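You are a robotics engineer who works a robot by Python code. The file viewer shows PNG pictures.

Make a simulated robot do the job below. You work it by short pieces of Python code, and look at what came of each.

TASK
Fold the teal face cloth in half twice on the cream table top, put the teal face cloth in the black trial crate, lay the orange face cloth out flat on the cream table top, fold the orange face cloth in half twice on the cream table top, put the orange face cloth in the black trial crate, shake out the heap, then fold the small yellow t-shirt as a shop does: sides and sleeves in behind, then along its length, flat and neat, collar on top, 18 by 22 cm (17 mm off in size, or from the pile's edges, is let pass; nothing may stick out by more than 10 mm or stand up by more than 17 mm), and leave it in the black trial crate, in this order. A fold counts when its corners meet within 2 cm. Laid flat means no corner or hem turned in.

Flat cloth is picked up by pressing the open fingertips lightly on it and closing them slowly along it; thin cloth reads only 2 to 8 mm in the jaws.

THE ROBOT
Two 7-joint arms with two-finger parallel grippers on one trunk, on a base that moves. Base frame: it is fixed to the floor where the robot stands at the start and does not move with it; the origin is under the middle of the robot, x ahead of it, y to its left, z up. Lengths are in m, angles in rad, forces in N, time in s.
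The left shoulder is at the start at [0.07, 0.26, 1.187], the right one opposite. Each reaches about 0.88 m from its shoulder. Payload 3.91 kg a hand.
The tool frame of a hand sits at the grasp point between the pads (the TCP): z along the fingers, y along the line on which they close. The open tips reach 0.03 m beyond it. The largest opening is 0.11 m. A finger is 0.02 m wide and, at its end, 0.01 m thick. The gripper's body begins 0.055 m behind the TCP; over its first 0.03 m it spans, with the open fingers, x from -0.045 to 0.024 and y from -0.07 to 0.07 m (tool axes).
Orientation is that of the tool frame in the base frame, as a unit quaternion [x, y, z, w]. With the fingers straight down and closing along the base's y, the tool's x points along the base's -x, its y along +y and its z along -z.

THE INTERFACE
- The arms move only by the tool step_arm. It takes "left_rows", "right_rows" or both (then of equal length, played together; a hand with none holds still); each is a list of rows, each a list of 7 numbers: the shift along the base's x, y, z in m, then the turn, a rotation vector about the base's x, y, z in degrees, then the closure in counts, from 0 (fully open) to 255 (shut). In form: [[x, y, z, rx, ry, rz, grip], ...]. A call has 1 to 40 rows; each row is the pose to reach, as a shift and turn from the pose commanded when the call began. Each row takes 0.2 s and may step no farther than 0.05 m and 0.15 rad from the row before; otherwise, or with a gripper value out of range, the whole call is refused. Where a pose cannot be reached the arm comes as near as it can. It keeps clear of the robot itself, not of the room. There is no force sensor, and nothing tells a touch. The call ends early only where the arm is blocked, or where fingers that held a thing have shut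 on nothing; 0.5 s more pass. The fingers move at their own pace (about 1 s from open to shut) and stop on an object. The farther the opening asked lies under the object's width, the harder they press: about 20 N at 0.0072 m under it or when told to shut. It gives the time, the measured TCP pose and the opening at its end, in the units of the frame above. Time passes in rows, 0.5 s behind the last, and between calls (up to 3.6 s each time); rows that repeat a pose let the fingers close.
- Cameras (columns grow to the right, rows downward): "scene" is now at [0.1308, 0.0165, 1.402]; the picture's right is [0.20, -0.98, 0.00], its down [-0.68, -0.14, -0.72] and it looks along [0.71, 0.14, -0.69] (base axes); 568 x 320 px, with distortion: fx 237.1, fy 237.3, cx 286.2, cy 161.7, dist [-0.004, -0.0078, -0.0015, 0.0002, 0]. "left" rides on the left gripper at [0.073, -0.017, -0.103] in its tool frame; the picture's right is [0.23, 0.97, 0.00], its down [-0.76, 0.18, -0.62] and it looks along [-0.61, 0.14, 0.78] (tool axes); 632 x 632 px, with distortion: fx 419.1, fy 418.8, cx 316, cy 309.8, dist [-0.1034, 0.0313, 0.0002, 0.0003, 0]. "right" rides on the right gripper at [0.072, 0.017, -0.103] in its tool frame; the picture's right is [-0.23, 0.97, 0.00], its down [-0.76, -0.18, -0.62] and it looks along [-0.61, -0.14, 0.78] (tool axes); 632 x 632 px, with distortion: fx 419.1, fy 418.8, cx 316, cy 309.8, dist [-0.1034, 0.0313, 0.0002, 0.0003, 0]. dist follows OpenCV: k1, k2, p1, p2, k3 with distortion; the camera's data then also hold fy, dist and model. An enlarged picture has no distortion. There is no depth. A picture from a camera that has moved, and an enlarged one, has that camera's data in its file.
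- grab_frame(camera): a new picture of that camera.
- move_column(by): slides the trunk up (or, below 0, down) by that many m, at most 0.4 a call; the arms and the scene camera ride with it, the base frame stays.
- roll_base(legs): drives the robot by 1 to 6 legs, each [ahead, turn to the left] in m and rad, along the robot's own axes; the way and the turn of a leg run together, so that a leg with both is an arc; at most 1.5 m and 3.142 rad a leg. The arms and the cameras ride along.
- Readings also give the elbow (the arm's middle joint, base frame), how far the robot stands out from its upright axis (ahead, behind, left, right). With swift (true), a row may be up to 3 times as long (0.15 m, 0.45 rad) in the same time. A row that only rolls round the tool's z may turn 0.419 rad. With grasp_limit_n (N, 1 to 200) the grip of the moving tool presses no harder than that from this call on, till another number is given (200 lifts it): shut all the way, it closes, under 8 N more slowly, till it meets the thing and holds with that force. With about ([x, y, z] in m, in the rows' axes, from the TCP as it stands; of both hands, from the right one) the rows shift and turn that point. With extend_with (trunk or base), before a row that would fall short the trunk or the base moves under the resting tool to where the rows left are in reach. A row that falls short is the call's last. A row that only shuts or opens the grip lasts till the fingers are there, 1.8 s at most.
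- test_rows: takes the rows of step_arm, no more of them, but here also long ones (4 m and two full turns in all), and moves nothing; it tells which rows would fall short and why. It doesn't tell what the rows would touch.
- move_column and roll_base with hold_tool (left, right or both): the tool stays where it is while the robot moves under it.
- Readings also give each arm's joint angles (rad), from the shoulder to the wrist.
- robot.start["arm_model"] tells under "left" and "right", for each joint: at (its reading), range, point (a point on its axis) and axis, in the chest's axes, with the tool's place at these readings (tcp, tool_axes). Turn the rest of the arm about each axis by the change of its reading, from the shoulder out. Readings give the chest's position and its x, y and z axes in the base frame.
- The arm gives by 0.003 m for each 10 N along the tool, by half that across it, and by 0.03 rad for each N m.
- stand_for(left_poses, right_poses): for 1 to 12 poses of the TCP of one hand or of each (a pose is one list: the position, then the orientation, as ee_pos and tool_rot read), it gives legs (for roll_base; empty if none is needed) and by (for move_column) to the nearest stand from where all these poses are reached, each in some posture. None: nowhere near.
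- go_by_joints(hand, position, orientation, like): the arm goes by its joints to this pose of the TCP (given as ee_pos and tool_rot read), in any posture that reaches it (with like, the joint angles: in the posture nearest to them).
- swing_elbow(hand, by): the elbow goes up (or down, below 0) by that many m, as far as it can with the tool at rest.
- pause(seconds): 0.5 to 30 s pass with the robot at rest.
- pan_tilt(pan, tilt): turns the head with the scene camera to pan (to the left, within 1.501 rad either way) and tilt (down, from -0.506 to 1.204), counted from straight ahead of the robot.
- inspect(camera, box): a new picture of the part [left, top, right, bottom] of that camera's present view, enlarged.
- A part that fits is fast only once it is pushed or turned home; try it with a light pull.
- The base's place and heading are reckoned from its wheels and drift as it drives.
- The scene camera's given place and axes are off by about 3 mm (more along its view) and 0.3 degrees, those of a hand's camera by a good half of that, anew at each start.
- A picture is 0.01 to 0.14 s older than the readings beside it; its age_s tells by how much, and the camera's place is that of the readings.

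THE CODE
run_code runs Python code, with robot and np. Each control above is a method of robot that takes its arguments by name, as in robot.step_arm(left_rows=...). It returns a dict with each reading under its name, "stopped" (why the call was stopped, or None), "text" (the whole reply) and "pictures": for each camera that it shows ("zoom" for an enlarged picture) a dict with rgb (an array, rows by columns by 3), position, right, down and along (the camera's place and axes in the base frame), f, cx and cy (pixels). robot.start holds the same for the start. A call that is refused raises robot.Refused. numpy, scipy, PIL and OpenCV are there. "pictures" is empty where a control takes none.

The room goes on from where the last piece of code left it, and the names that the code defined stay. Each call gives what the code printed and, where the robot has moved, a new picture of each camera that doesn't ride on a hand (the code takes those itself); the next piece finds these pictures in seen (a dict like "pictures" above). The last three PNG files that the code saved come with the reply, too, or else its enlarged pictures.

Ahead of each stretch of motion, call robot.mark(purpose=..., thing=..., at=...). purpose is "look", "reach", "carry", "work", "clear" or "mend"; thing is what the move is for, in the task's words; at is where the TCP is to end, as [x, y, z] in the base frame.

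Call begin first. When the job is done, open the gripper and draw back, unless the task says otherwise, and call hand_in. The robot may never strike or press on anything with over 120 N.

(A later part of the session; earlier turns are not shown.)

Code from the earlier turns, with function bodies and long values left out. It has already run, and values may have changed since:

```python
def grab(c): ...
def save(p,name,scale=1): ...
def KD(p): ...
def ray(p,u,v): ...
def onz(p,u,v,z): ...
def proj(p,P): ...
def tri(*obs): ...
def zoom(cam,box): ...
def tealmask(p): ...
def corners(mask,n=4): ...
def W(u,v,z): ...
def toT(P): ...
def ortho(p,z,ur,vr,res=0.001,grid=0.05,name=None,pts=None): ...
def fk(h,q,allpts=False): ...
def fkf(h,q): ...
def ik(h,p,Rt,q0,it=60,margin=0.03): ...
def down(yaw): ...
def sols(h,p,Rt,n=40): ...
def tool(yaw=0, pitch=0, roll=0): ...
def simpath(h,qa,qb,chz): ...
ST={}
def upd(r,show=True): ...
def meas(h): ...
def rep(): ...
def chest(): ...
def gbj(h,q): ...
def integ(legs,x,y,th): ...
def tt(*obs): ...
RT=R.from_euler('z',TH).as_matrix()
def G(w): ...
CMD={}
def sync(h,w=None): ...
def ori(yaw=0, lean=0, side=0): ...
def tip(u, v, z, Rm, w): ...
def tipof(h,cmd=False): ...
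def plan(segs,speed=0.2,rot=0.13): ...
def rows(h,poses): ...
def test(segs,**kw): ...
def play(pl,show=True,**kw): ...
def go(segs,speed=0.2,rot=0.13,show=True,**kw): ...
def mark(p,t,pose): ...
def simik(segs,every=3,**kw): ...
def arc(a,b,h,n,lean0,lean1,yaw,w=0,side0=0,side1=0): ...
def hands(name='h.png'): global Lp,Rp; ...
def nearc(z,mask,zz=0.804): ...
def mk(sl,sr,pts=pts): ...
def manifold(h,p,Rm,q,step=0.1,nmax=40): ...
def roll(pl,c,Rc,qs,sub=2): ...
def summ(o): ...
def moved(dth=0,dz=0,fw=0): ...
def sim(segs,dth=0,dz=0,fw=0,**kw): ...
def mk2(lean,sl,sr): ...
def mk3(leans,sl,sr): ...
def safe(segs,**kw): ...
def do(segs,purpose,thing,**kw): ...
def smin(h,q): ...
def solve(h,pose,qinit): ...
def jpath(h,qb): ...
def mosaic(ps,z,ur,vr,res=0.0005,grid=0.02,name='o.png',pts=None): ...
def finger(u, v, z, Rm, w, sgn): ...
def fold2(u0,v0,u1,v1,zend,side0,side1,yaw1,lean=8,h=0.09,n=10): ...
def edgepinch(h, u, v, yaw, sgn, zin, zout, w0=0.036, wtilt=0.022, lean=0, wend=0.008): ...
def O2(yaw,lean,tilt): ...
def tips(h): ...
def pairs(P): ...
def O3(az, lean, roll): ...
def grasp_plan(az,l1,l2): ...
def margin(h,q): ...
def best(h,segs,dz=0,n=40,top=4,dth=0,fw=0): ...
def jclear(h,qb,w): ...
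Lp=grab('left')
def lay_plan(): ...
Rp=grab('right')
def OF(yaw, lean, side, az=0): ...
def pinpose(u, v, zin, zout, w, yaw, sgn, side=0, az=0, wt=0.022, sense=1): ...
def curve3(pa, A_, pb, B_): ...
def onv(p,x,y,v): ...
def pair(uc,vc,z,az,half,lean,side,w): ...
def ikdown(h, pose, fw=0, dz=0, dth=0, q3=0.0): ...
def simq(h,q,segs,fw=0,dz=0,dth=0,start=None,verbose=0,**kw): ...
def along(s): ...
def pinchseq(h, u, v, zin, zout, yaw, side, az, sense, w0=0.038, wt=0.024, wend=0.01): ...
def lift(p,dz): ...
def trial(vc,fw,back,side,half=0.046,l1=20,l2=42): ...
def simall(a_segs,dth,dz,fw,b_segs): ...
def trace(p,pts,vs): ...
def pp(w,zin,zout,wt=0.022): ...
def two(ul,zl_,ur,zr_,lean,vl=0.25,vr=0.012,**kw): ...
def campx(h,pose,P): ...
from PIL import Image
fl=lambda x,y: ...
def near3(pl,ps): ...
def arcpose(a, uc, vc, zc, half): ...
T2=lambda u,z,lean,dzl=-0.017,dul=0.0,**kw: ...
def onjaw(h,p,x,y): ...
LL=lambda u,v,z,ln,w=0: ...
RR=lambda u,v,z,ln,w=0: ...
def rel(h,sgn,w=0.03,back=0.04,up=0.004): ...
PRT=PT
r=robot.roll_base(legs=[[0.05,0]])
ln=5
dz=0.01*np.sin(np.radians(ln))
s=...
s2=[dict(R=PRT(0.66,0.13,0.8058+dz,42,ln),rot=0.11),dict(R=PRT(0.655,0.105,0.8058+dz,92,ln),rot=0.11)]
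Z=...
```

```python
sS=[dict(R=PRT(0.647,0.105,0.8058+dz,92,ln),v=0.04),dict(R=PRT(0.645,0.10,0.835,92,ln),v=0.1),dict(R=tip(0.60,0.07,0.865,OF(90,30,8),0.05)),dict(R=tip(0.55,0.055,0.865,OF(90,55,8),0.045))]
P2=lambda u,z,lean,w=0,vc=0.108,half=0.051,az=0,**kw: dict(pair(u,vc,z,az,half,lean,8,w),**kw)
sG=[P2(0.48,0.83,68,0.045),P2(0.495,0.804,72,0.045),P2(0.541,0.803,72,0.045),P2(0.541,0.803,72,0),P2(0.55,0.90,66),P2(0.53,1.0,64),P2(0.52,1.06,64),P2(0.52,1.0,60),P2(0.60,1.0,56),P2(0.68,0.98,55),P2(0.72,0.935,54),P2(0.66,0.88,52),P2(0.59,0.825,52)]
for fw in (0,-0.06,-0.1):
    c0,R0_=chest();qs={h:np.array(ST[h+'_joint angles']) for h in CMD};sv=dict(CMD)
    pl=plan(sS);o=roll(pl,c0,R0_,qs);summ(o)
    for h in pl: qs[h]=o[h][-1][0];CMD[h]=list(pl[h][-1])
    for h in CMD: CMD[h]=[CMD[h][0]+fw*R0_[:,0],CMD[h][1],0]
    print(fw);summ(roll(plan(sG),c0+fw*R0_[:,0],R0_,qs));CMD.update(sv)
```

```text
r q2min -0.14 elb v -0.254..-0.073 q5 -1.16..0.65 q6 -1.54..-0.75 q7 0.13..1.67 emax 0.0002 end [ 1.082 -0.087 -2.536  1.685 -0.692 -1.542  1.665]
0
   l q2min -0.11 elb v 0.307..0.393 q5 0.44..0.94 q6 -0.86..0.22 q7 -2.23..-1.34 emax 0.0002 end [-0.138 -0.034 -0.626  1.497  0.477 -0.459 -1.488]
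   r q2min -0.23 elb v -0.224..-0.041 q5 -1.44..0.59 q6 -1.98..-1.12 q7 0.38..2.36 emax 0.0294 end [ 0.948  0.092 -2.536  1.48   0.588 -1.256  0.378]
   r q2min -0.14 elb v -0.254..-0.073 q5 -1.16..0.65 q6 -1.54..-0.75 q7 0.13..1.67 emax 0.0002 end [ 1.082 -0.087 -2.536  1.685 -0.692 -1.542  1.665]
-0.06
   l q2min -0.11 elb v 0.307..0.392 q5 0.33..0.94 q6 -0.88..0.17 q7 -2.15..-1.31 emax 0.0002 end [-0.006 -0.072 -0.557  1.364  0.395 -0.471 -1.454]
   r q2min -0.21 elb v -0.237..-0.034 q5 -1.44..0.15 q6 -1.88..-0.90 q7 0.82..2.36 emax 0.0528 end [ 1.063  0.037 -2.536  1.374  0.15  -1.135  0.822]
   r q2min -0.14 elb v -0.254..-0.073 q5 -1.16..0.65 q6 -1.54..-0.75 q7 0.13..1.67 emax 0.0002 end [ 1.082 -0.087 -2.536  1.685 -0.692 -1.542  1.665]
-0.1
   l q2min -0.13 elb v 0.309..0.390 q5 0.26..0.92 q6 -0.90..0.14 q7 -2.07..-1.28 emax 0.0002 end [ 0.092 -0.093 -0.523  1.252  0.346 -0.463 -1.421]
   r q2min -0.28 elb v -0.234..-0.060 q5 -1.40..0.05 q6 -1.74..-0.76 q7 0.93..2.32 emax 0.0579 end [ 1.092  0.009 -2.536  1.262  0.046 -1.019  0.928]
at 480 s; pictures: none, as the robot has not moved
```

```python
s=[dict(R=PRT(0.647,0.105,0.8058+dz,92,ln),v=0.04),dict(R=PRT(0.645,0.102,0.83,92,ln),v=0.1),dict(R=tip(0.625,0.085,0.875,OF(90,12,6),0.05))]
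if safe(s):
    go(s)
    robot.mark(purpose='reach',thing='teal face cloth',at=list(map(float,P2(0.541,0.803,72)['R'][0])))
    r=robot.roll_base(legs=[[-0.06,0]]);upd(r,False);sync('left');sync('right');rep()
    pre=P2(0.485,0.865,64,0.05)
    q,e=ikdown('right',pre['R']);print(q,e);jclear('right',q,0.05)
    Z=zoom('scene',[225,140,335,225]);save(Z,'z.png',2)
```

```text
r q2min -0.14 elb v -0.162..-0.073 q5 -1.27..-1.01 q6 -1.03..-0.75 q7 0.13..0.60 emax 0.0003 end [ 0.695  0.094 -0.981  1.281 -1.275 -1.031  0.6  ]
5 rows: every row is in reach
l tcpT [0.5071, 0.2503, 0.8878] w 0.0391 elbT [0.107 0.4   1.052] q [-0.3, 0.124, -0.686, 1.841, 0.737, -0.569, -1.628]
r tcpT [0.6195, 0.0818, 0.9033] w 0.0499 elbT [ 0.442 -0.163  1.138] q [0.686, 0.093, -0.967, 1.279, -1.267, -1.038, 0.585]
t 481.8 base [0.1001, 0.1354, 0.191] chest [0.0966, 0.1341, 1.4202] out [0.55, 0.28, 0.36, 0.35]
r tip [0.6257, 0.085, 0.8741] err [ 0.7 -0.  -0.9]
l tcpT [0.4453, 0.2517, 0.8891] w 0.0391 elbT [0.048 0.401 1.052] q [-0.3, 0.124, -0.686, 1.841, 0.737, -0.569, -1.628]
r tcpT [0.558, 0.0837, 0.9056] w 0.0499 elbT [ 0.384 -0.161  1.139] q [0.688, 0.091, -0.965, 1.279, -1.272, -1.038, 0.586]
t 483.3 base [0.0388, 0.1245, 0.195] chest [0.0345, 0.1221, 1.4203] out [0.55, 0.28, 0.36, 0.35]
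[-0.366 -0.131 -0.454  1.625  0.319 -0.162 -1.709] [ 0.02  -0.084  1.062]
  tips [0.54  0.088 0.872] [0.589 0.087 0.882] elb [ 0.381 -0.16   1.14 ]
  tips [0.503 0.154 0.861] [0.552 0.158 0.871] elb [ 0.343 -0.15   1.11 ]
  tips [0.48  0.208 0.864] [0.528 0.213 0.877] elb [ 0.302 -0.141  1.085]
  tips [0.474 0.244 0.873] [0.52  0.247 0.892] elb [ 0.257 -0.131  1.065]
  tips [0.48  0.257 0.883] [0.523 0.256 0.908] elb [ 0.211 -0.122  1.052]
  tips [0.493 0.244 0.885] [0.531 0.238 0.917] elb [ 0.163 -0.112  1.045]
  tips [0.503 0.204 0.878] [0.534 0.195 0.916] elb [ 0.115 -0.103  1.044]
  tips [0.5   0.14  0.862] [0.525 0.133 0.905] elb [ 0.067 -0.094  1.05 ]
  tips [0.474 0.057 0.843] [0.496 0.057 0.888] elb [ 0.02  -0.084  1.062]
at 483 s; pictures: scene, z.png
```

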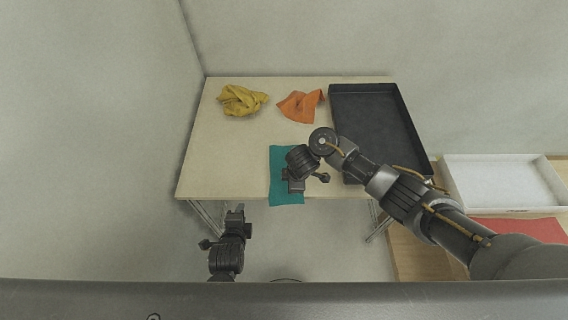

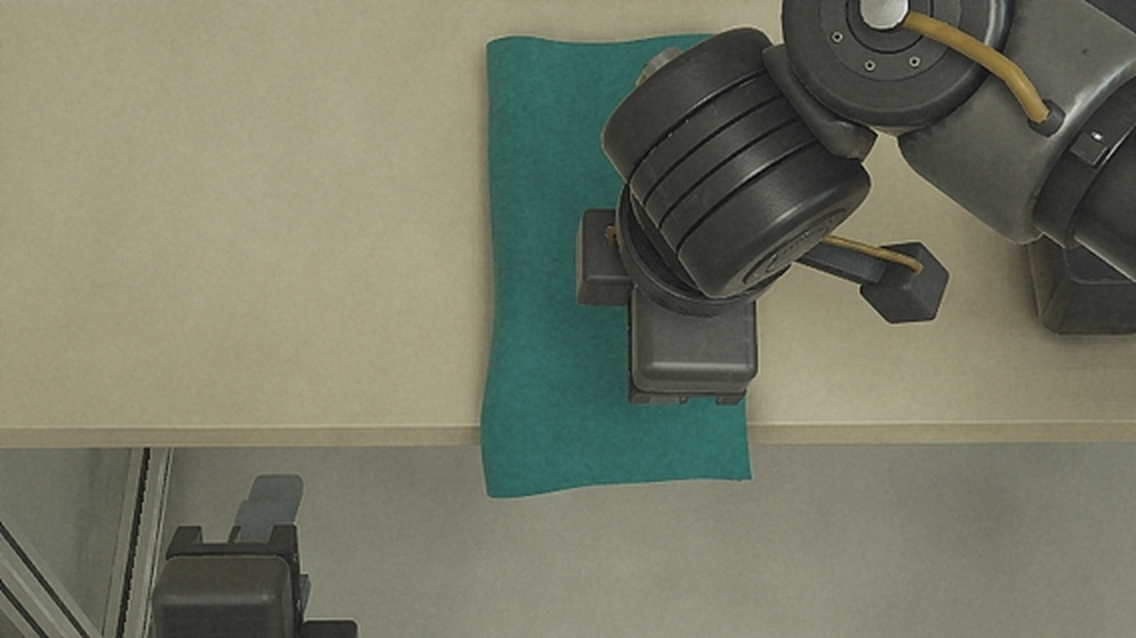

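```python
q0=np.array(ST['right_joint angles'])
c_,Rc_=chest()
# self-motion at the present pose
for q3 in (-0.9,-0.6,-0.3,0,0.3):
    qq=q0.copy();qq[2]=q3;qq[4]=q0[4]+(q3-q0[2])*1.2
    q,e,pts=ik('right',Rc_.T@(CMD['right'][0]-c_),Rc_.T@CMD['right'][1],qq);print(q,round(e,4),toT(c_+Rc_@pts[3]))
for ps in (tip(0.53,0.03,0.875,OF(90,28,4),0.05),tip(0.52,0.02,0.875,OF(90,38,4),0.05)):
    q,e=ikdown('right',ps);print(q,e);jclear('right',q,0.05)
    simq('right',q,[dict(R=ps),dict(R=P2(0.485,0.85,64,0.05)['R']),dict(R=P2(0.495,0.804,72,0.045)['R'])])
```

```text
[ 0.675  0.085 -0.939  1.275 -1.277 -1.056  0.567] 0.0 [ 0.377 -0.158  1.137]
[ 0.595  0.047 -0.778  1.275 -1.28  -1.171  0.433] 0.0001 [ 0.357 -0.147  1.12 ]
[ 0.504 -0.005 -0.604  1.29  -1.23  -1.301  0.235] 0.0 [ 0.332 -0.131  1.102]
[ 0.422 -0.052 -0.479  1.328 -1.097 -1.401 -0.005] 0.0 [ 0.307 -0.116  1.089]
[ 0.362 -0.081 -0.424  1.371 -0.913 -1.457 -0.237] 0.0 [ 0.287 -0.107  1.079]
[ 0.222  0.26  -0.897  1.751  0.012 -1.327 -0.671] [ 0.226 -0.223  1.062]
  tips [0.54  0.088 0.872] [0.589 0.087 0.882] elb [ 0.381 -0.16   1.14 ]
  tips [0.543 0.096 0.866] [0.591 0.096 0.88 ] elb [ 0.364 -0.168  1.126]
  tips [0.545 0.099 0.863] [0.592 0.1   0.88 ] elb [ 0.346 -0.176  1.113]
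  tips [0.546 0.098 0.862] [0.592 0.099 0.881] elb [ 0.327 -0.184  1.101]
  tips [0.544 0.091 0.861] [0.589 0.092 0.883] elb [ 0.308 -0.192  1.091]
  tips [0.54  0.081 0.862] [0.584 0.082 0.884] elb [ 0.288 -0.2    1.082]
  tips [0.533 0.067 0.862] [0.577 0.067 0.886] elb [ 0.268 -0.208  1.074]
  tips [0.522 0.049 0.863] [0.566 0.05  0.887] elb [ 0.247 -0.215  1.067]
  tips [0.508 0.03  0.863] [0.552 0.03  0.887] elb [ 0.226 -0.223  1.062]
   r q2min 0.08 elb v -0.261..-0.153 q5 0.01..1.44 q6 -1.33..-0.66 q7 -0.82..-0.53 emax 0.0003 end [ 0.357  0.078 -2.106  0.921  1.33  -0.665 -0.529]
[-0.148 -0.125 -0.491  1.777  0.633 -0.941 -1.848] [ 0.099 -0.086  1.047]
  tips [0.54  0.088 0.872] [0.589 0.087 0.882] elb [ 0.381 -0.16   1.14 ]
  tips [0.533 0.142 0.873] [0.581 0.145 0.887] elb [ 0.351 -0.151  1.116]
  tips [0.533 0.18  0.882] [0.58  0.184 0.9  ] elb [ 0.319 -0.141  1.094]
  tips [0.54  0.199 0.894] [0.584 0.202 0.917] elb [ 0.286 -0.132  1.077]
  tips [0.549 0.197 0.902] [0.591 0.198 0.929] elb [ 0.25  -0.123  1.063]
  tips [0.556 0.175 0.904] [0.596 0.174 0.934] elb [ 0.213 -0.113  1.053]
  tips [0.554 0.135 0.897] [0.592 0.133 0.929] elb [ 0.175 -0.104  1.047]
  tips [0.537 0.081 0.881] [0.575 0.08  0.914] elb [ 0.137 -0.095  1.045]
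  tips [0.5  0.02 0.86] [0.54 0.02 0.89] elb [ 0.099 -0.086  1.047]
   r q2min -0.13 elb v -0.109..-0.086 q5 0.41..0.63 q6 -0.94..0.23 q7 -1.85..-1.50 emax 0.0001 end [-0.221 -0.089 -0.548  1.206  0.414  0.225 -1.503]
at 483 s; pictures: none, as the robot has not moved
```

```python
for ps in (tip(0.53,0.0,0.875,OF(90,25,4),0.05),tip(0.52,0.0,0.875,OF(90,32,4),0.05)):
  for seed in ([0.1,0,-0.4,1.7,0.0,-1.3,-1.2],[0.1,0,-0.3,1.7,0.2,-1.3,-1.5]):
    q,e,pts=ik('right',Rc_.T@(ps[0]-c_),Rc_.T@ps[1],seed);print(q,round(e,4))
    qa=np.array(ST['right_joint angles']);T_=np.array([toT(c_+Rc_@(lambda f:f[0]+0.03*f[1][:,2])(fkf('right',qa+(q-qa)*s_))) for s_ in np.linspace(0,1,9)]);print('  v max %.3f z min %.3f'%(T_[:,1].max(),T_[:,2].min()))
    simq('right',q,[dict(R=ps),dict(R=tip(0.49,0.02,0.86,OF(90,55,6),0.05)),dict(R=P2(0.495,0.804,72,0.045)['R'])])
```

```text
[ 0.073  0.144 -0.625  1.775  0.171 -1.354 -1.118] 0.0001
  v max 0.116 z min 0.875
   r q2min 0.10 elb v -0.250..-0.157 q5 0.17..1.05 q6 -1.35..-0.14 q7 -1.18..-0.92 emax 0.0001 end [ 0.079  0.103 -1.374  1.052  1.047 -0.138 -0.924]
[ 0.048  0.082 -0.608  1.766  0.412 -1.343 -1.393] 0.0001
  v max 0.129 z min 0.875
   r q2min 0.05 elb v -0.205..-0.142 q5 0.41..0.81 q6 -1.34..0.06 q7 -1.39..-1.16 emax 0.0003 end [-0.064  0.052 -1.014  1.129  0.815  0.057 -1.156]
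[ 0.096  0.266 -0.864  1.813  0.42  -1.232 -1.109] 0.0001
  v max 0.111 z min 0.871
   r q2min 0.10 elb v -0.245..-0.156 q5 0.42..1.01 q6 -1.23..-0.10 q7 -1.21..-0.96 emax 0.0001 end [ 0.056  0.098 -1.317  1.064  1.014 -0.103 -0.958]
[ 0.006  0.142 -0.722  1.805  0.56  -1.194 -1.424] 0.0002
  v max 0.135 z min 0.875
   r q2min 0.04 elb v -0.198..-0.138 q5 0.56..0.78 q6 -1.19..0.08 q7 -1.42..-1.19 emax 0.0002 end [-0.084  0.041 -0.962  1.139  0.776  0.081 -1.193]
at 483 s; pictures: none, as the robot has not moved
```

```python
ps=tip(0.52,0.0,0.875,OF(90,32,4),0.05)
q,e,pts=ik('right',Rc_.T@(ps[0]-c_),Rc_.T@ps[1],[0.0,0,-0.3,1.7,0.4,-1.3,-1.7]);print(q,e)
gbj('right',q);sync('right');sync('left')
s=[dict(R=tip(0.485,0.03,0.85,OF(90,55,6),0.05),L=tip(0.47,0.20,0.85,OF(-90,60,-5),0.05)),P2(0.478,0.805,68,0.05)]
do(s,'reach','teal face cloth');hands();Z=zoom('scene',[240,150,335,225]);save(Z,'z.png',2)
```

```text
[-0.052  0.029 -0.6    1.8    0.633 -1.155 -1.657] 0.00012461796942184585
l tcpT [0.4488, 0.2517, 0.8878] w 0.0391 elbT [0.048 0.401 1.052] q [-0.3, 0.124, -0.686, 1.841, 0.738, -0.569, -1.628]
r tcpT [0.5047, -0.002, 0.9003] w 0.0499 elbT [ 0.137 -0.15   1.041] q [-0.051, 0.051, -0.621, 1.813, 0.623, -1.162, -1.623]
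t 486.2 base [0.0391, 0.1246, 0.195] chest [0.0396, 0.123, 1.4202] out [0.49, 0.28, 0.36, 0.33]
   l q2min 0.00 elb v 0.351..0.398 q5 0.64..0.71 q6 -0.50..0.06 q7 -1.59..-1.37 emax 0.0001 end [-0.208  0.    -0.779  1.279  0.637  0.06  -1.369]
   r q2min 0.01 elb v -0.158..-0.132 q5 0.60..0.62 q6 -0.99..0.05 q7 -1.60..-1.37 emax 0.0002 end [-0.205  0.015 -0.781  1.288  0.615  0.054 -1.369]
6 rows: every row is in reach
l tcpT [0.4492, 0.1625, 0.8166] w 0.0499 elbT [0.079 0.35  1.046] q [-0.209, 0.0, -0.778, 1.278, 0.635, 0.066, -1.372]
r tcpT [0.4497, 0.0533, 0.8157] w 0.0499 elbT [ 0.078 -0.13   1.045] q [-0.195, 0.014, -0.803, 1.272, 0.646, 0.058, -1.356]
t 488.1 base [0.0391, 0.1246, 0.195] chest [0.0386, 0.123, 1.4203] out [0.43, 0.28, 0.33, 0.33]
l tip [0.4768, 0.1582, 0.8056] err [-1.2 -0.8  0.6]
r tip [0.4773, 0.0573, 0.8047] err [-0.7  0.3 -0.3]
at 488 s; pictures: scene, h.png, z.png
```

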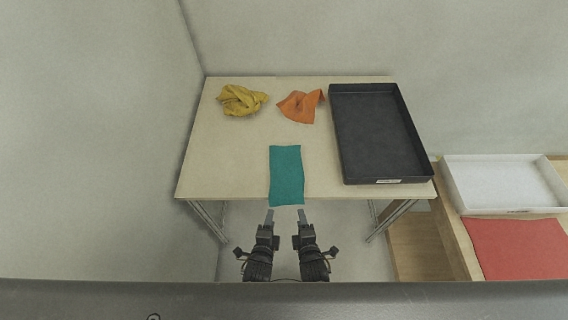

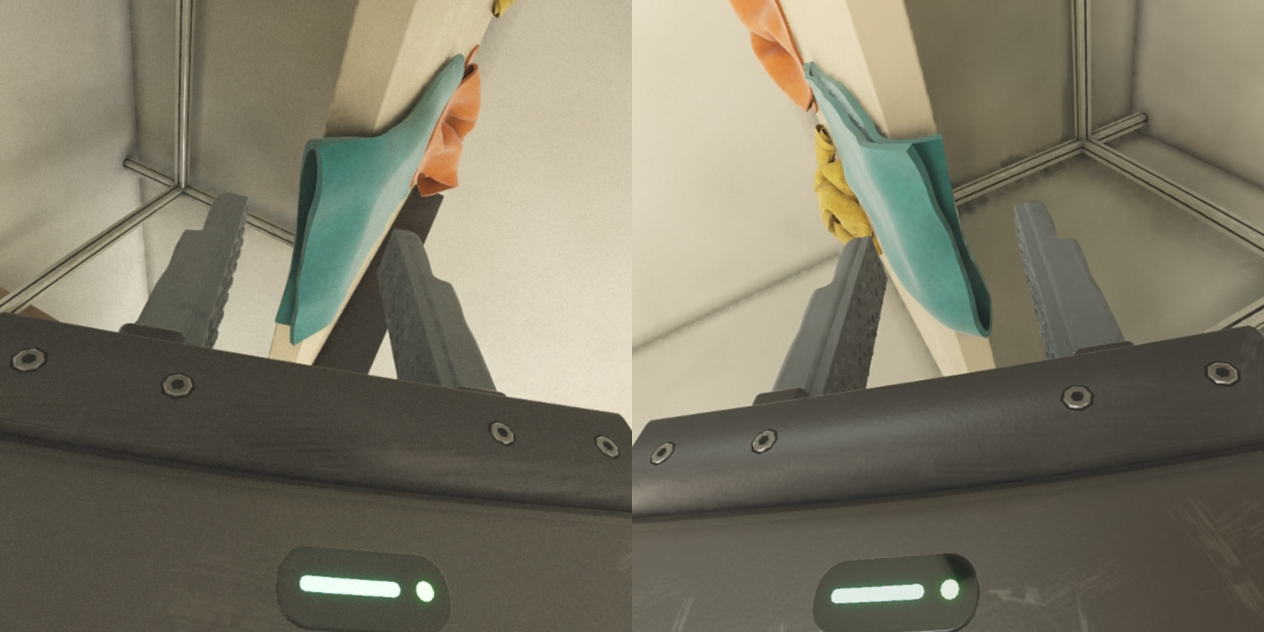

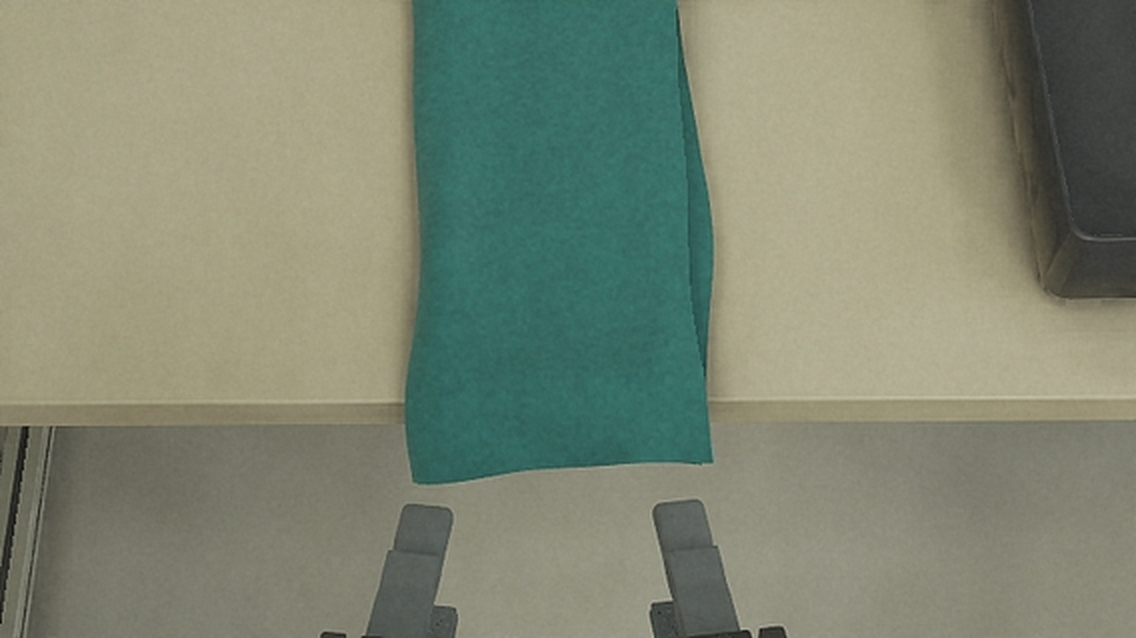

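```python
print('top',tt((Lp,294,343),(Rp,280,144)));print('bot',tt((Lp,277,322),(Rp,309,135)));print('tube',tt((Lp,311,142),(Rp,354,336)))
print('top s',tt((Z,712/2,463/2),(Rp,280,144)),'tube s',tt((Z,416/2,483/2),(Lp,311,142)))
print('bend R',[onv(Rp,*p,0.043) for p in ((250,140),(262,137),(240,127))]); print('bend L',[onv(Lp,*p,0.172) for p in ((380,136),(350,136),(410,115))])
ZL=zoom('left',[250,90,450,290]);ZR=zoom('right',[190,70,390,270])
Image.fromarray(np.hstack([ZL['rgb'],ZR['rgb']])).save('z.png')
```

```text
top (array([0.526, 0.039, 0.797]), array([0.001, 0.001]))
bot (array([0.533, 0.043, 0.781]), array([0., 0.]))
tube (array([0.523, 0.172, 0.783]), array([0.003, 0.003]))
top s (array([0.522, 0.038, 0.796]), array([0.001, 0.001])) tube s (array([0.521, 0.17 , 0.78 ]), array([0.002, 0.002]))
bend R [array([0.553, 0.043, 0.803]), array([0.551, 0.043, 0.798]), array([0.575, 0.043, 0.802])]
bend L [array([0.556, 0.172, 0.802]), array([0.543, 0.172, 0.791]), array([0.601, 0.172, 0.806])]
at 488 s; pictures: z.png
```

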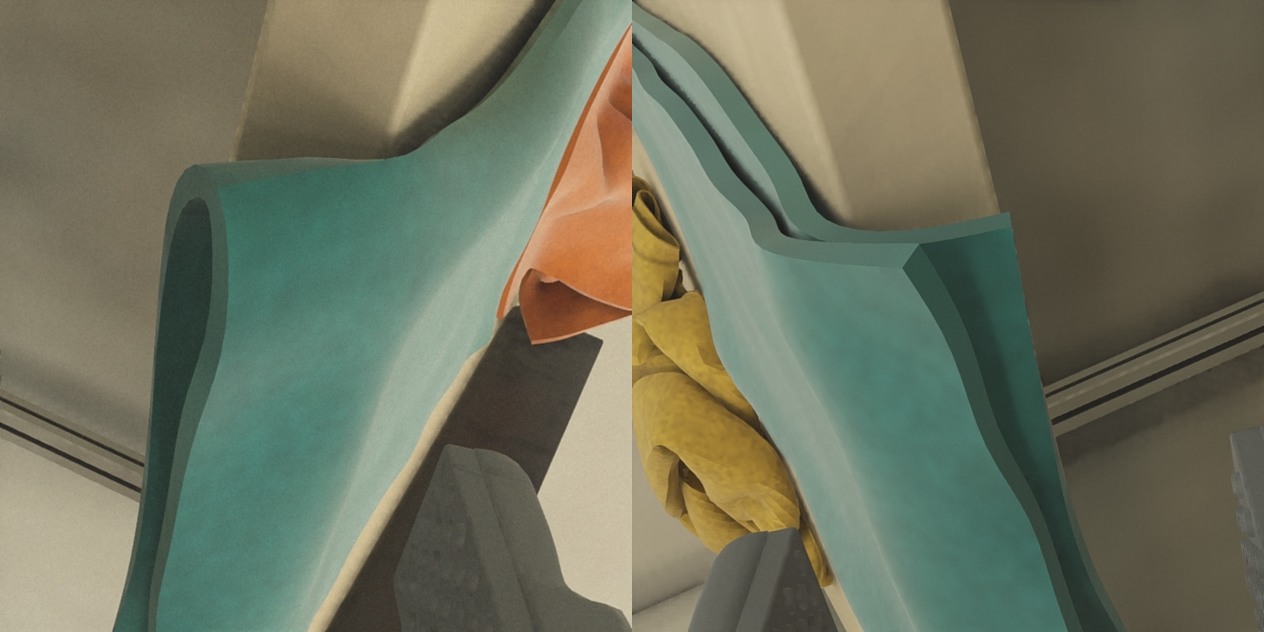

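```python
P2=lambda u,z,lean,w=0,vc=0.106,half=0.052,az=0,**kw: dict(pair(u,vc,z,az,half,lean,8,w),**kw)
s=[P2(0.505,0.792,76,0.06,v=0.1),P2(0.545,0.793,76,0.06,v=0.07)]
s2=[P2(0.545,0.80,76,0.03,n=3),P2(0.545,0.803,76,0.012,n=2),P2(0.545,0.8035,76,0),P2(0.545,0.8035,76,0)]
if safe(s+s2):
    go(s);hands();Image.open('h.png').save('h0.png');go(s2);hands()
```

```text
l q2min -0.10 elb v 0.315..0.338 q5 0.62..0.65 q6 0.19..0.33 q7 -1.33..-1.27 emax 0.0003 end [-0.044 -0.076 -0.724  0.986  0.619  0.274 -1.285]
   r q2min -0.07 elb v -0.124..-0.102 q5 0.61..0.65 q6 0.17..0.32 q7 -1.31..-1.24 emax 0.0003 end [-0.036 -0.049 -0.753  0.998  0.618  0.258 -1.264]
12 rows: every row is in reach
l tcpT [0.5152, 0.1621, 0.8004] w 0.0601 elbT [0.147 0.315 1.045] q [-0.03, -0.098, -0.707, 0.913, 0.618, 0.325, -1.267]
r tcpT [0.5157, 0.0497, 0.7999] w 0.0598 elbT [ 0.146 -0.099  1.044] q [-0.023, -0.077, -0.733, 0.918, 0.62, 0.311, -1.246]
t 489.7 base [0.0391, 0.1246, 0.195] chest [0.0387, 0.1227, 1.4203] out [0.49, 0.28, 0.32, 0.32]
l tip [0.544, 0.158, 0.7933] err [-1.  -0.   0.3]
r tip [0.5446, 0.0537, 0.7928] err [-0.4 -0.3 -0.2]
l tcpT [0.5155, 0.1615, 0.811] w 0.0087 elbT [0.141 0.322 1.044] q [-0.047, -0.077, -0.724, 0.991, 0.62, 0.274, -1.288]
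r tcpT [0.5155, 0.0498, 0.8108] w 0.0152 elbT [ 0.138 -0.108  1.043] q [-0.04, -0.052, -0.75, 1.0, 0.621, 0.262, -1.267]
t 492.7 base [0.0391, 0.1246, 0.195] chest [0.0393, 0.1229, 1.4203] out [0.49, 0.28, 0.32, 0.33]
l tip [0.5444, 0.1573, 0.8038] err [-0.6 -0.7  0.3]
r tip [0.5444, 0.0538, 0.8036] err [-0.6 -0.2  0.1]
at 493 s; pictures: scene, h0.png, h.png
```

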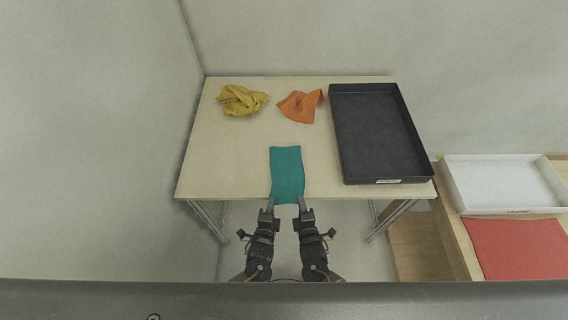

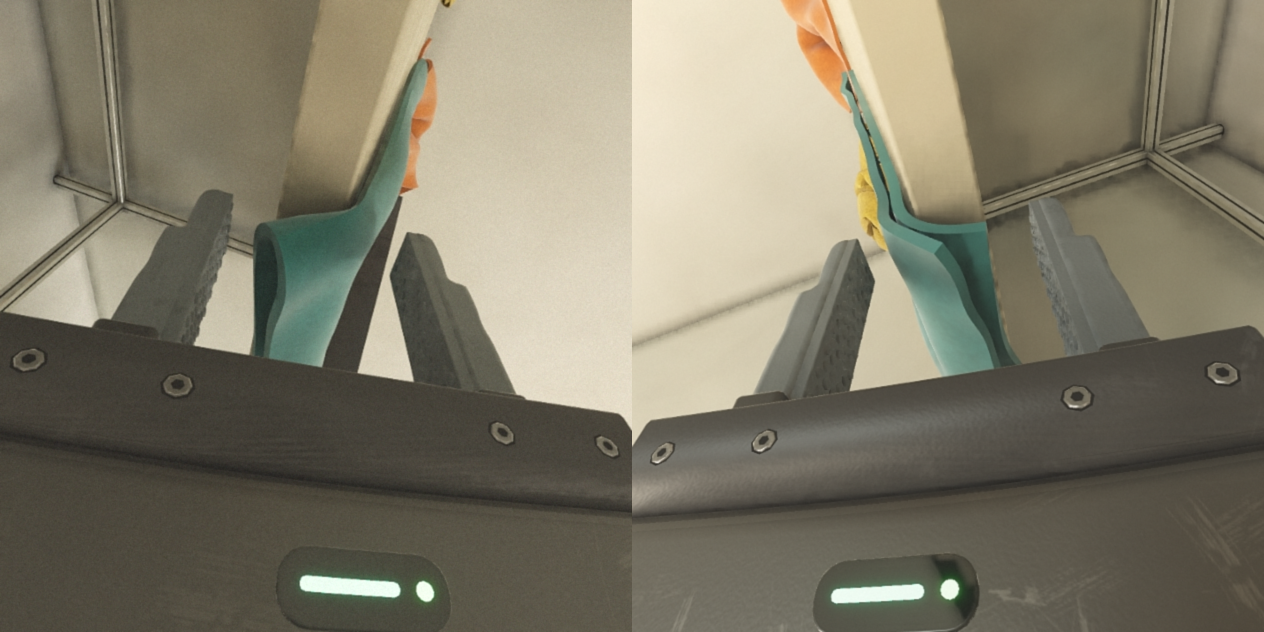

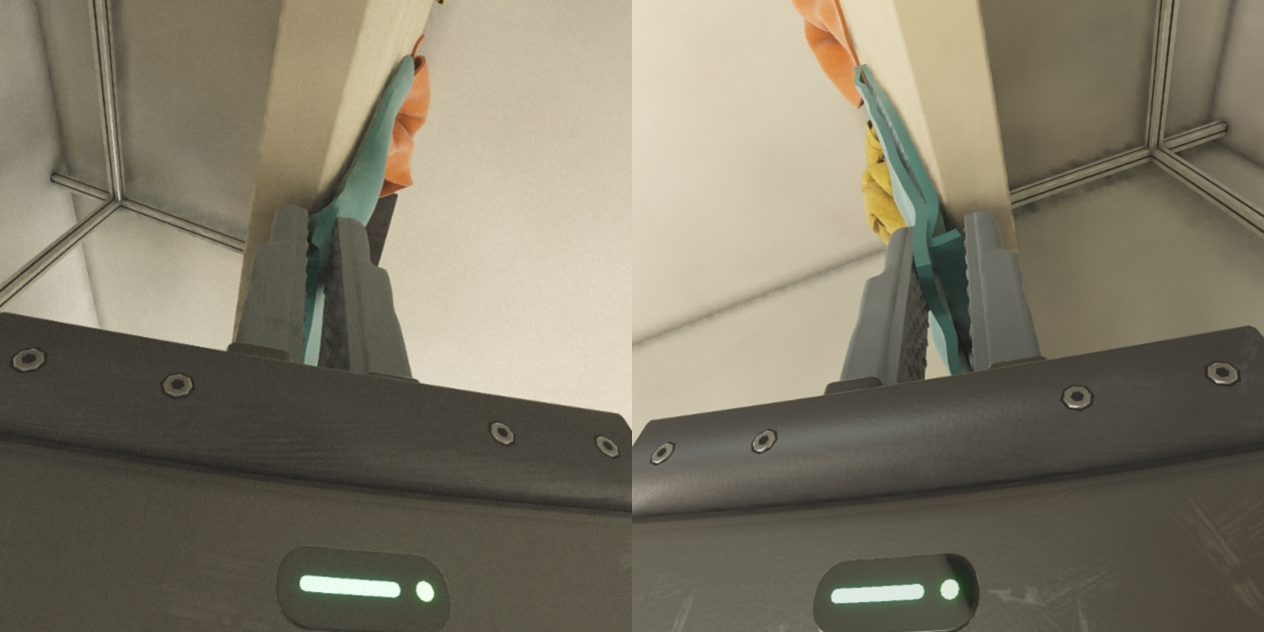

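```python
ZL=zoom('left',[240,170,400,330]);ZR=zoom('right',[230,170,390,330])
Image.fromarray(np.hstack([ZL['rgb'],ZR['rgb']])).save('z.png');Z=zoom('scene',[260,175,315,215]);save(Z,'z2.png',2)
```

```text
at 493 s; pictures: z.png, z2.png
```

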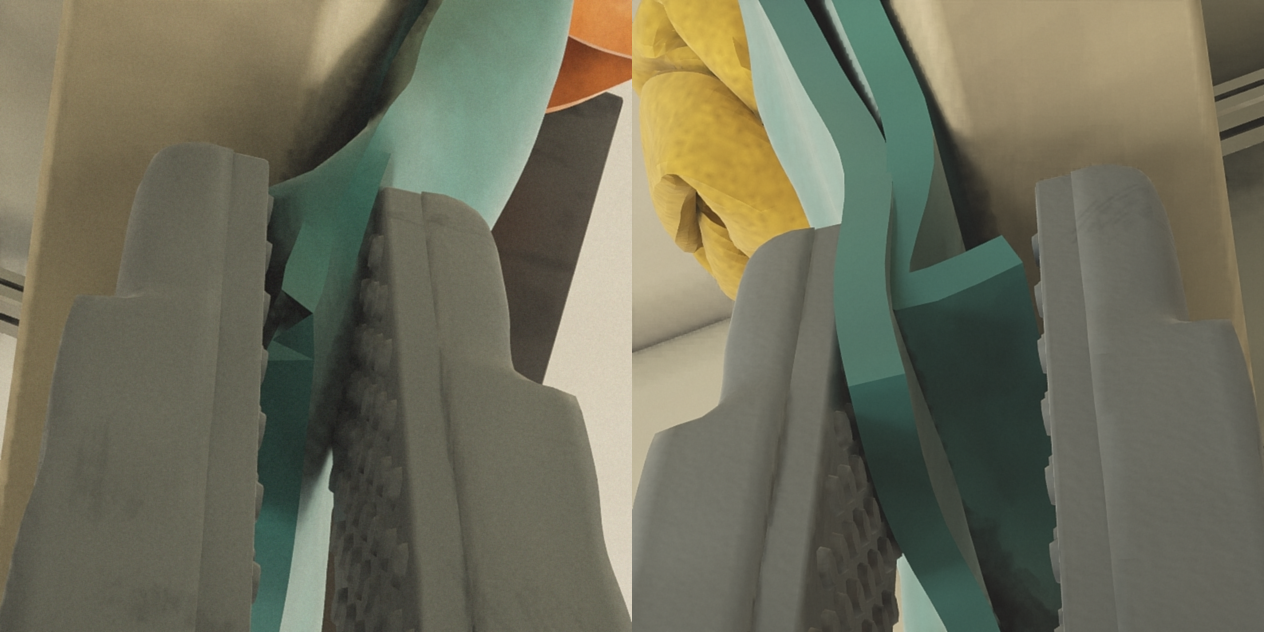

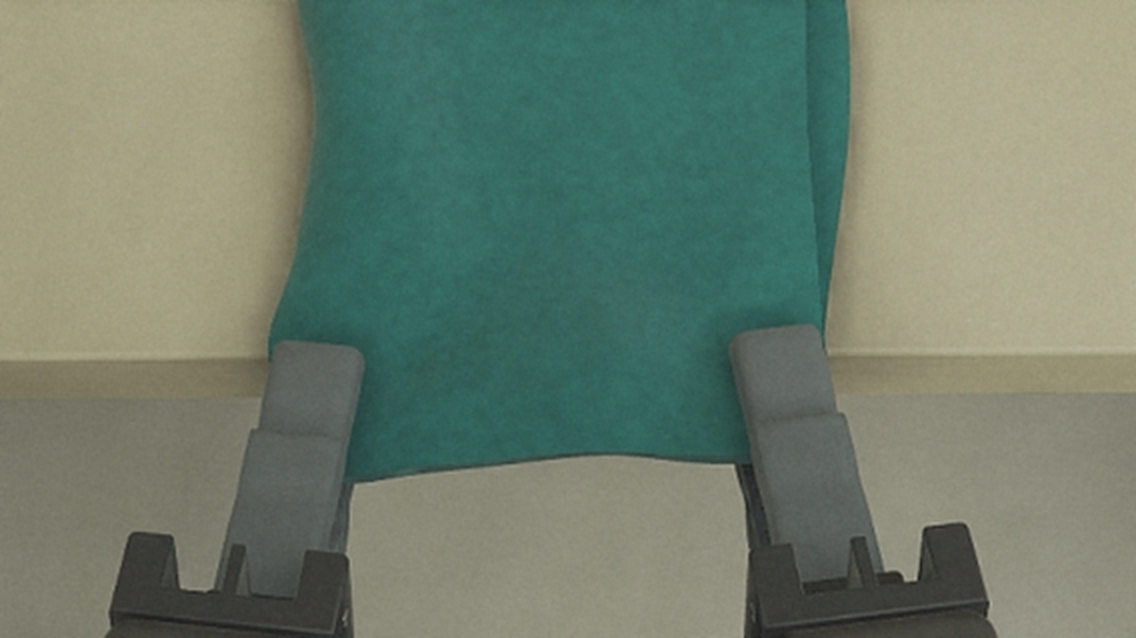

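```python
s=[P2(0.552,0.85,74,v=0.12),P2(0.545,0.95,70,v=0.15),P2(0.515,1.055,66,v=0.15),P2(0.51,1.005,63,v=0.1)]
s2=[P2(0.60,1.0,58),P2(0.68,0.98,56),P2(0.72,0.935,55)]
if safe(s+s2):
    robot.mark(purpose='work',thing='teal face cloth',at=list(map(float,P2(0.59,0.825,55)['R'][0])))
    go(s);hands();Z=zoom('scene',[235,140,345,225]);save(Z,'z.png',2)
```

```text
l q2min -0.10 elb v 0.317..0.366 q5 0.34..0.90 q6 -0.84..0.19 q7 -2.09..-1.32 emax 0.0001 end [ 0.271 -0.102 -0.496  1.361  0.336 -0.69  -1.458]
   r q2min -0.08 elb v -0.154..-0.106 q5 0.31..0.89 q6 -0.86..0.18 q7 -2.06..-1.30 emax 0.0001 end [ 0.283 -0.076 -0.52   1.361  0.306 -0.698 -1.413]
22 rows: every row is in reach
l tcpT [0.4829, 0.1621, 1.0181] w 0.009 elbT [0.071 0.34  1.048] q [-0.229, -0.028, -0.798, 2.058, 0.82, -0.607, -1.923]
r tcpT [0.483, 0.0494, 1.0184] w 0.0152 elbT [ 0.072 -0.127  1.046] q [-0.213, 0.005, -0.812, 2.065, 0.82, -0.623, -1.901]
t 496.0 base [0.0391, 0.1246, 0.195] chest [0.0395, 0.1227, 1.4203] out [0.46, 0.28, 0.33, 0.33]
l tip [0.5093, 0.1578, 1.0046] err [-0.7 -0.2 -0.4]
r tip [0.5095, 0.0534, 1.005] err [-0.5 -0.6 -0. ]
at 497 s; pictures: scene, h.png, z.png
```

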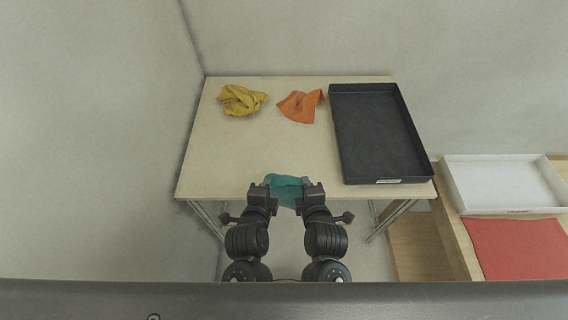

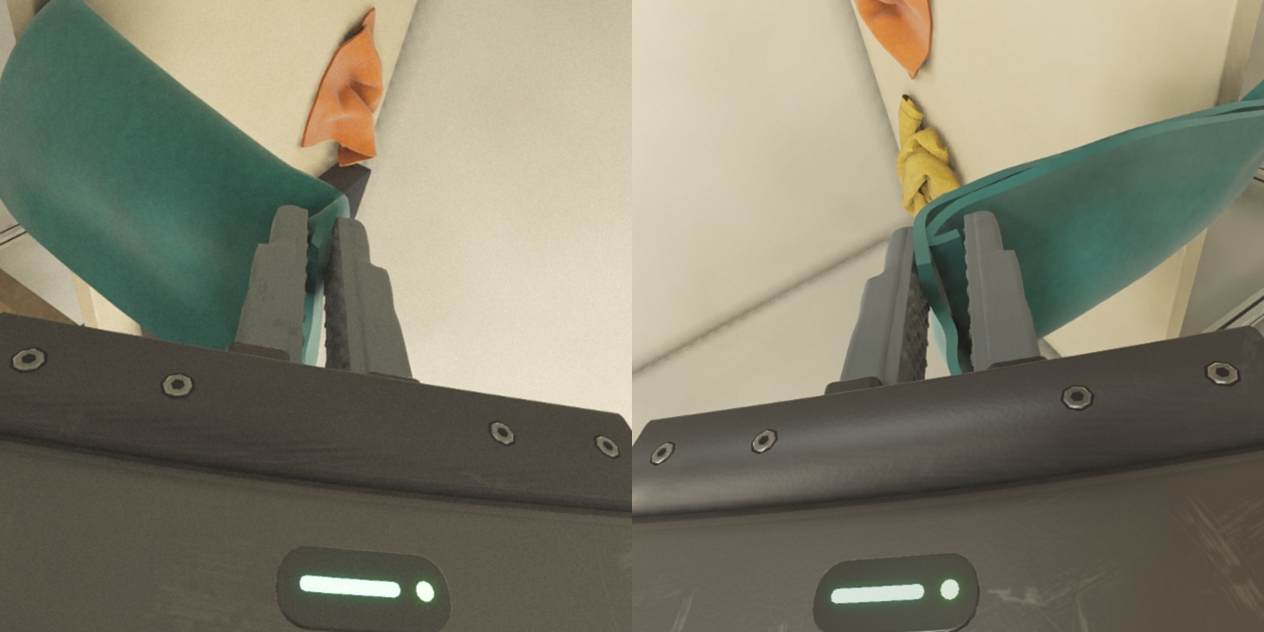

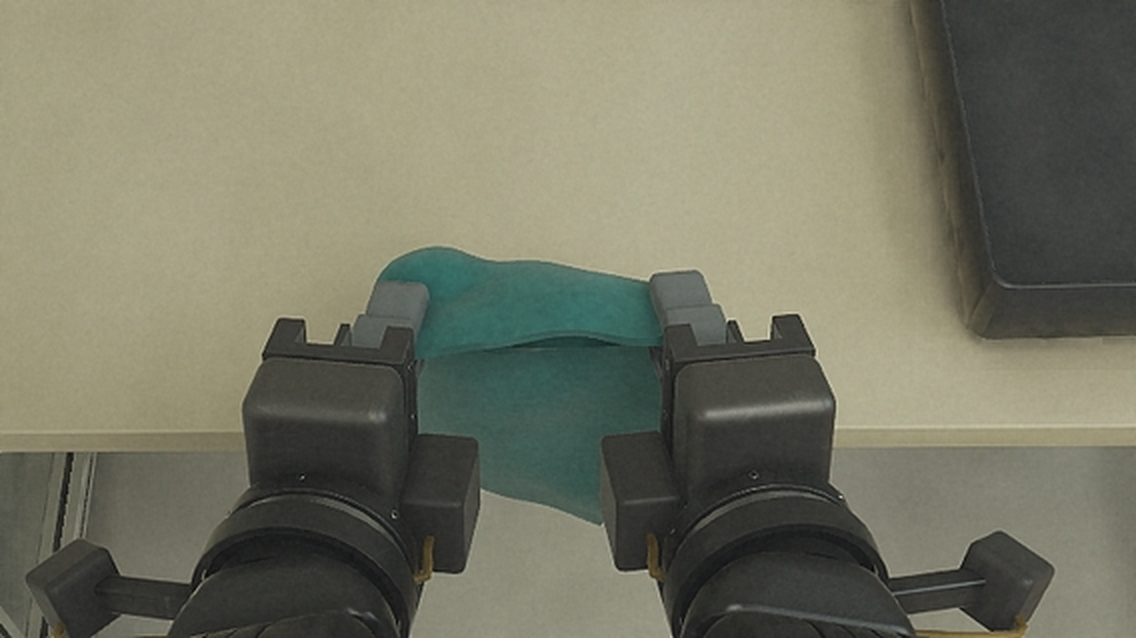

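```python
s2=[P2(0.60,1.0,58),P2(0.68,0.98,56),P2(0.725,0.935,55)]
go(s2,speed=0.13);hands();Z=zoom('scene',[235,125,345,210]);save(Z,'z.png',2)
```

```text
l tcpT [0.7005, 0.1616, 0.9521] w 0.009 elbT [0.265 0.315 1.068] q [0.279, -0.108, -0.485, 1.347, 0.326, -0.684, -1.459]
r tcpT [0.701, 0.05, 0.9523] w 0.0152 elbT [ 0.265 -0.101  1.068] q [0.291, -0.091, -0.504, 1.344, 0.309, -0.693, -1.433]
t 499.4 base [0.0391, 0.1246, 0.195] chest [0.0398, 0.1231, 1.4203] out [0.68, 0.28, 0.32, 0.32]
l tip [0.7248, 0.1573, 0.9351] err [-0.2 -0.7  0.1]
r tip [0.7253, 0.054, 0.9352] err [0.3 0.  0.2]
at 500 s; pictures: scene, h.png, z.png
```

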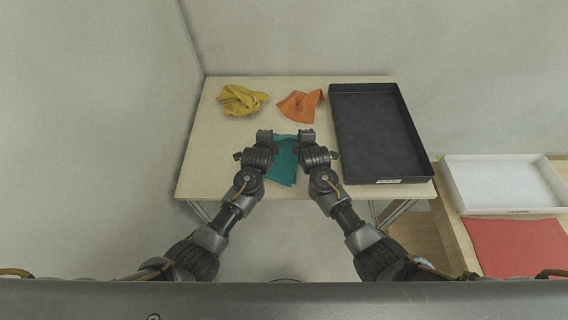

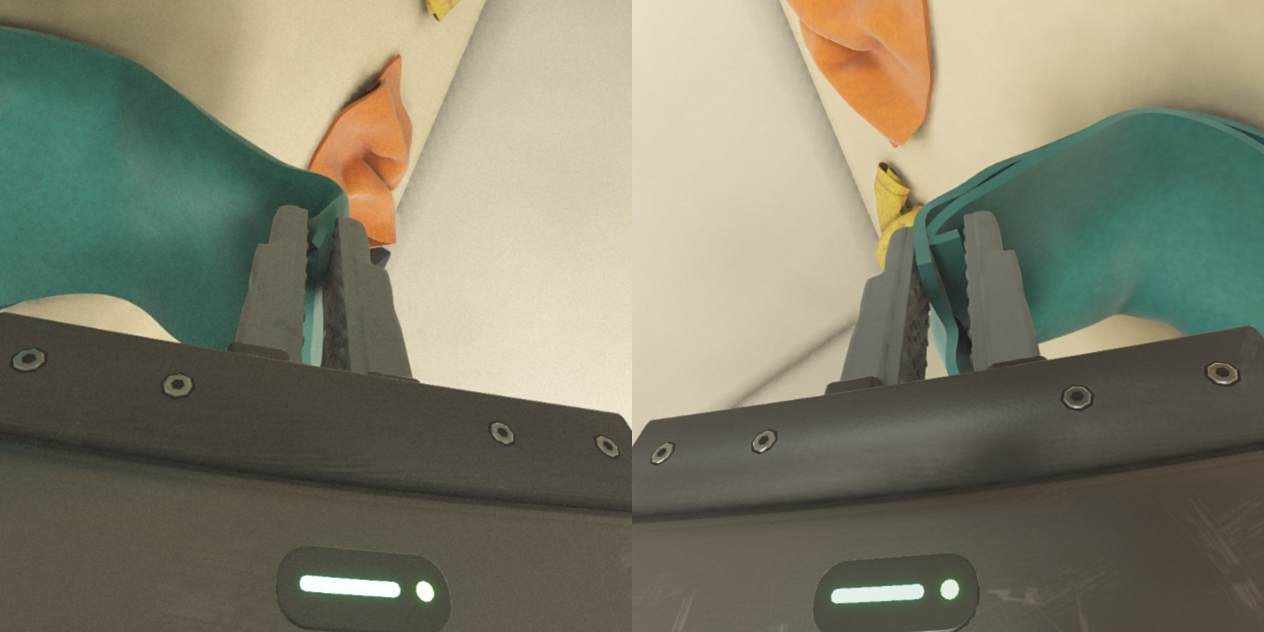

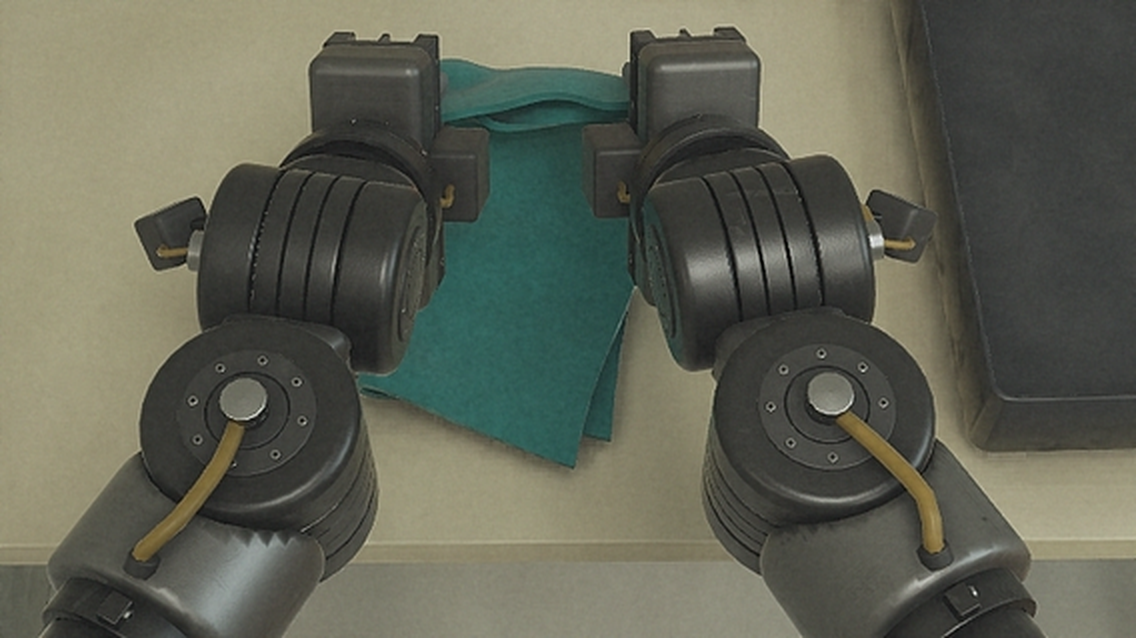

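```python
for nm,p,z in (('B',(573,467),0.808),('T',(611,441),0.8037),('endedge',(470,428),0.808),('tube',(362,388),0.812),('sideB',(625,315),0.808),('left side',(410,340),0.812)):
    print(nm,toT(onz(Z,p[0]/2,p[1]/2,z)))
print('tube side',[toT(onz(Lp,*p,0.808)) for p in ((0,27),(60,38),(130,60))],'open side',[toT(onz(Rp,*p,0.806)) for p in ((630,140),(570,118),(510,109))])
```

```text
B [0.587 0.089 0.808]
T [0.604 0.069 0.804]
endedge [0.61  0.141 0.808]
tube [0.632 0.197 0.812]
sideB [0.677 0.059 0.808]
left side [0.66  0.173 0.812]
tube side [array([0.687, 0.193, 0.808]), array([0.708, 0.188, 0.808]), array([0.739, 0.176, 0.808])] open side [array([0.679, 0.06 , 0.806]), array([0.706, 0.057, 0.806]), array([0.736, 0.058, 0.806])]
at 500 s; pictures: none, as the robot has not moved
```

```python
def P3(uc,vc,z,az,lean,dzl=0,dul=0,w=0,half=0.052,**kw):
    p=pair(uc,vc,z,az,half,lean,8,w);d=RT@np.array([np.cos(np.radians(az)),np.sin(np.radians(az)),0])
    p['L'][0]=p['L'][0]+dul*d+[0,0,dzl];return dict(p,**kw)
s=[P3(0.735,0.108,0.915,-10,55,-0.008,v=0.08),P3(0.705,0.118,0.89,-17,55,-0.006,v=0.08),P3(0.668,0.130,0.86,-21,55,0,0.004,v=0.08)]
s2=[P3(0.631,0.141,0.825,-21,55,0.002,0.006,v=0.06)]
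if safe(s+s2):
    go(s);hands();Z=zoom('scene',[235,125,345,210]);save(Z,'z.png',2)
```

```text
l q2min -0.09 elb v 0.323..0.391 q5 -0.25..0.21 q6 -0.65..-0.36 q7 -1.42..-1.34 emax 0.0001 end [ 0.169  0.084 -0.383  1.219 -0.224 -0.356 -1.368]
   r q2min -0.34 elb v -0.090..-0.007 q5 0.39..0.84 q6 -0.66..-0.27 q7 -1.45..-1.33 emax 0.0002 end [ 0.152 -0.335 -0.639  0.924  0.844 -0.267 -1.329]
15 rows: every row is in reach
l tcpT [0.6684, 0.1898, 0.8773] w 0.0087 elbT [0.256 0.384 1.06 ] q [0.244, 0.068, -0.38, 1.225, -0.246, -0.429, -1.335]
r tcpT [0.6246, 0.0865, 0.877] w 0.0149 elbT [ 0.285 -0.075  1.081] q [0.396, -0.122, -1.215, 0.965, 0.96, -0.775, -0.902]
t 502.8 base [0.0391, 0.1246, 0.195] chest [0.0395, 0.1232, 1.4201] out [0.64, 0.28, 0.34, 0.32]
l tip [0.6897, 0.1772, 0.8604] err [-0.7  0.1  0.4]
r tip [0.6487, 0.0813, 0.86] err [-0.6 -0.1  0. ]
at 503 s; pictures: scene, h.png, z.png
```

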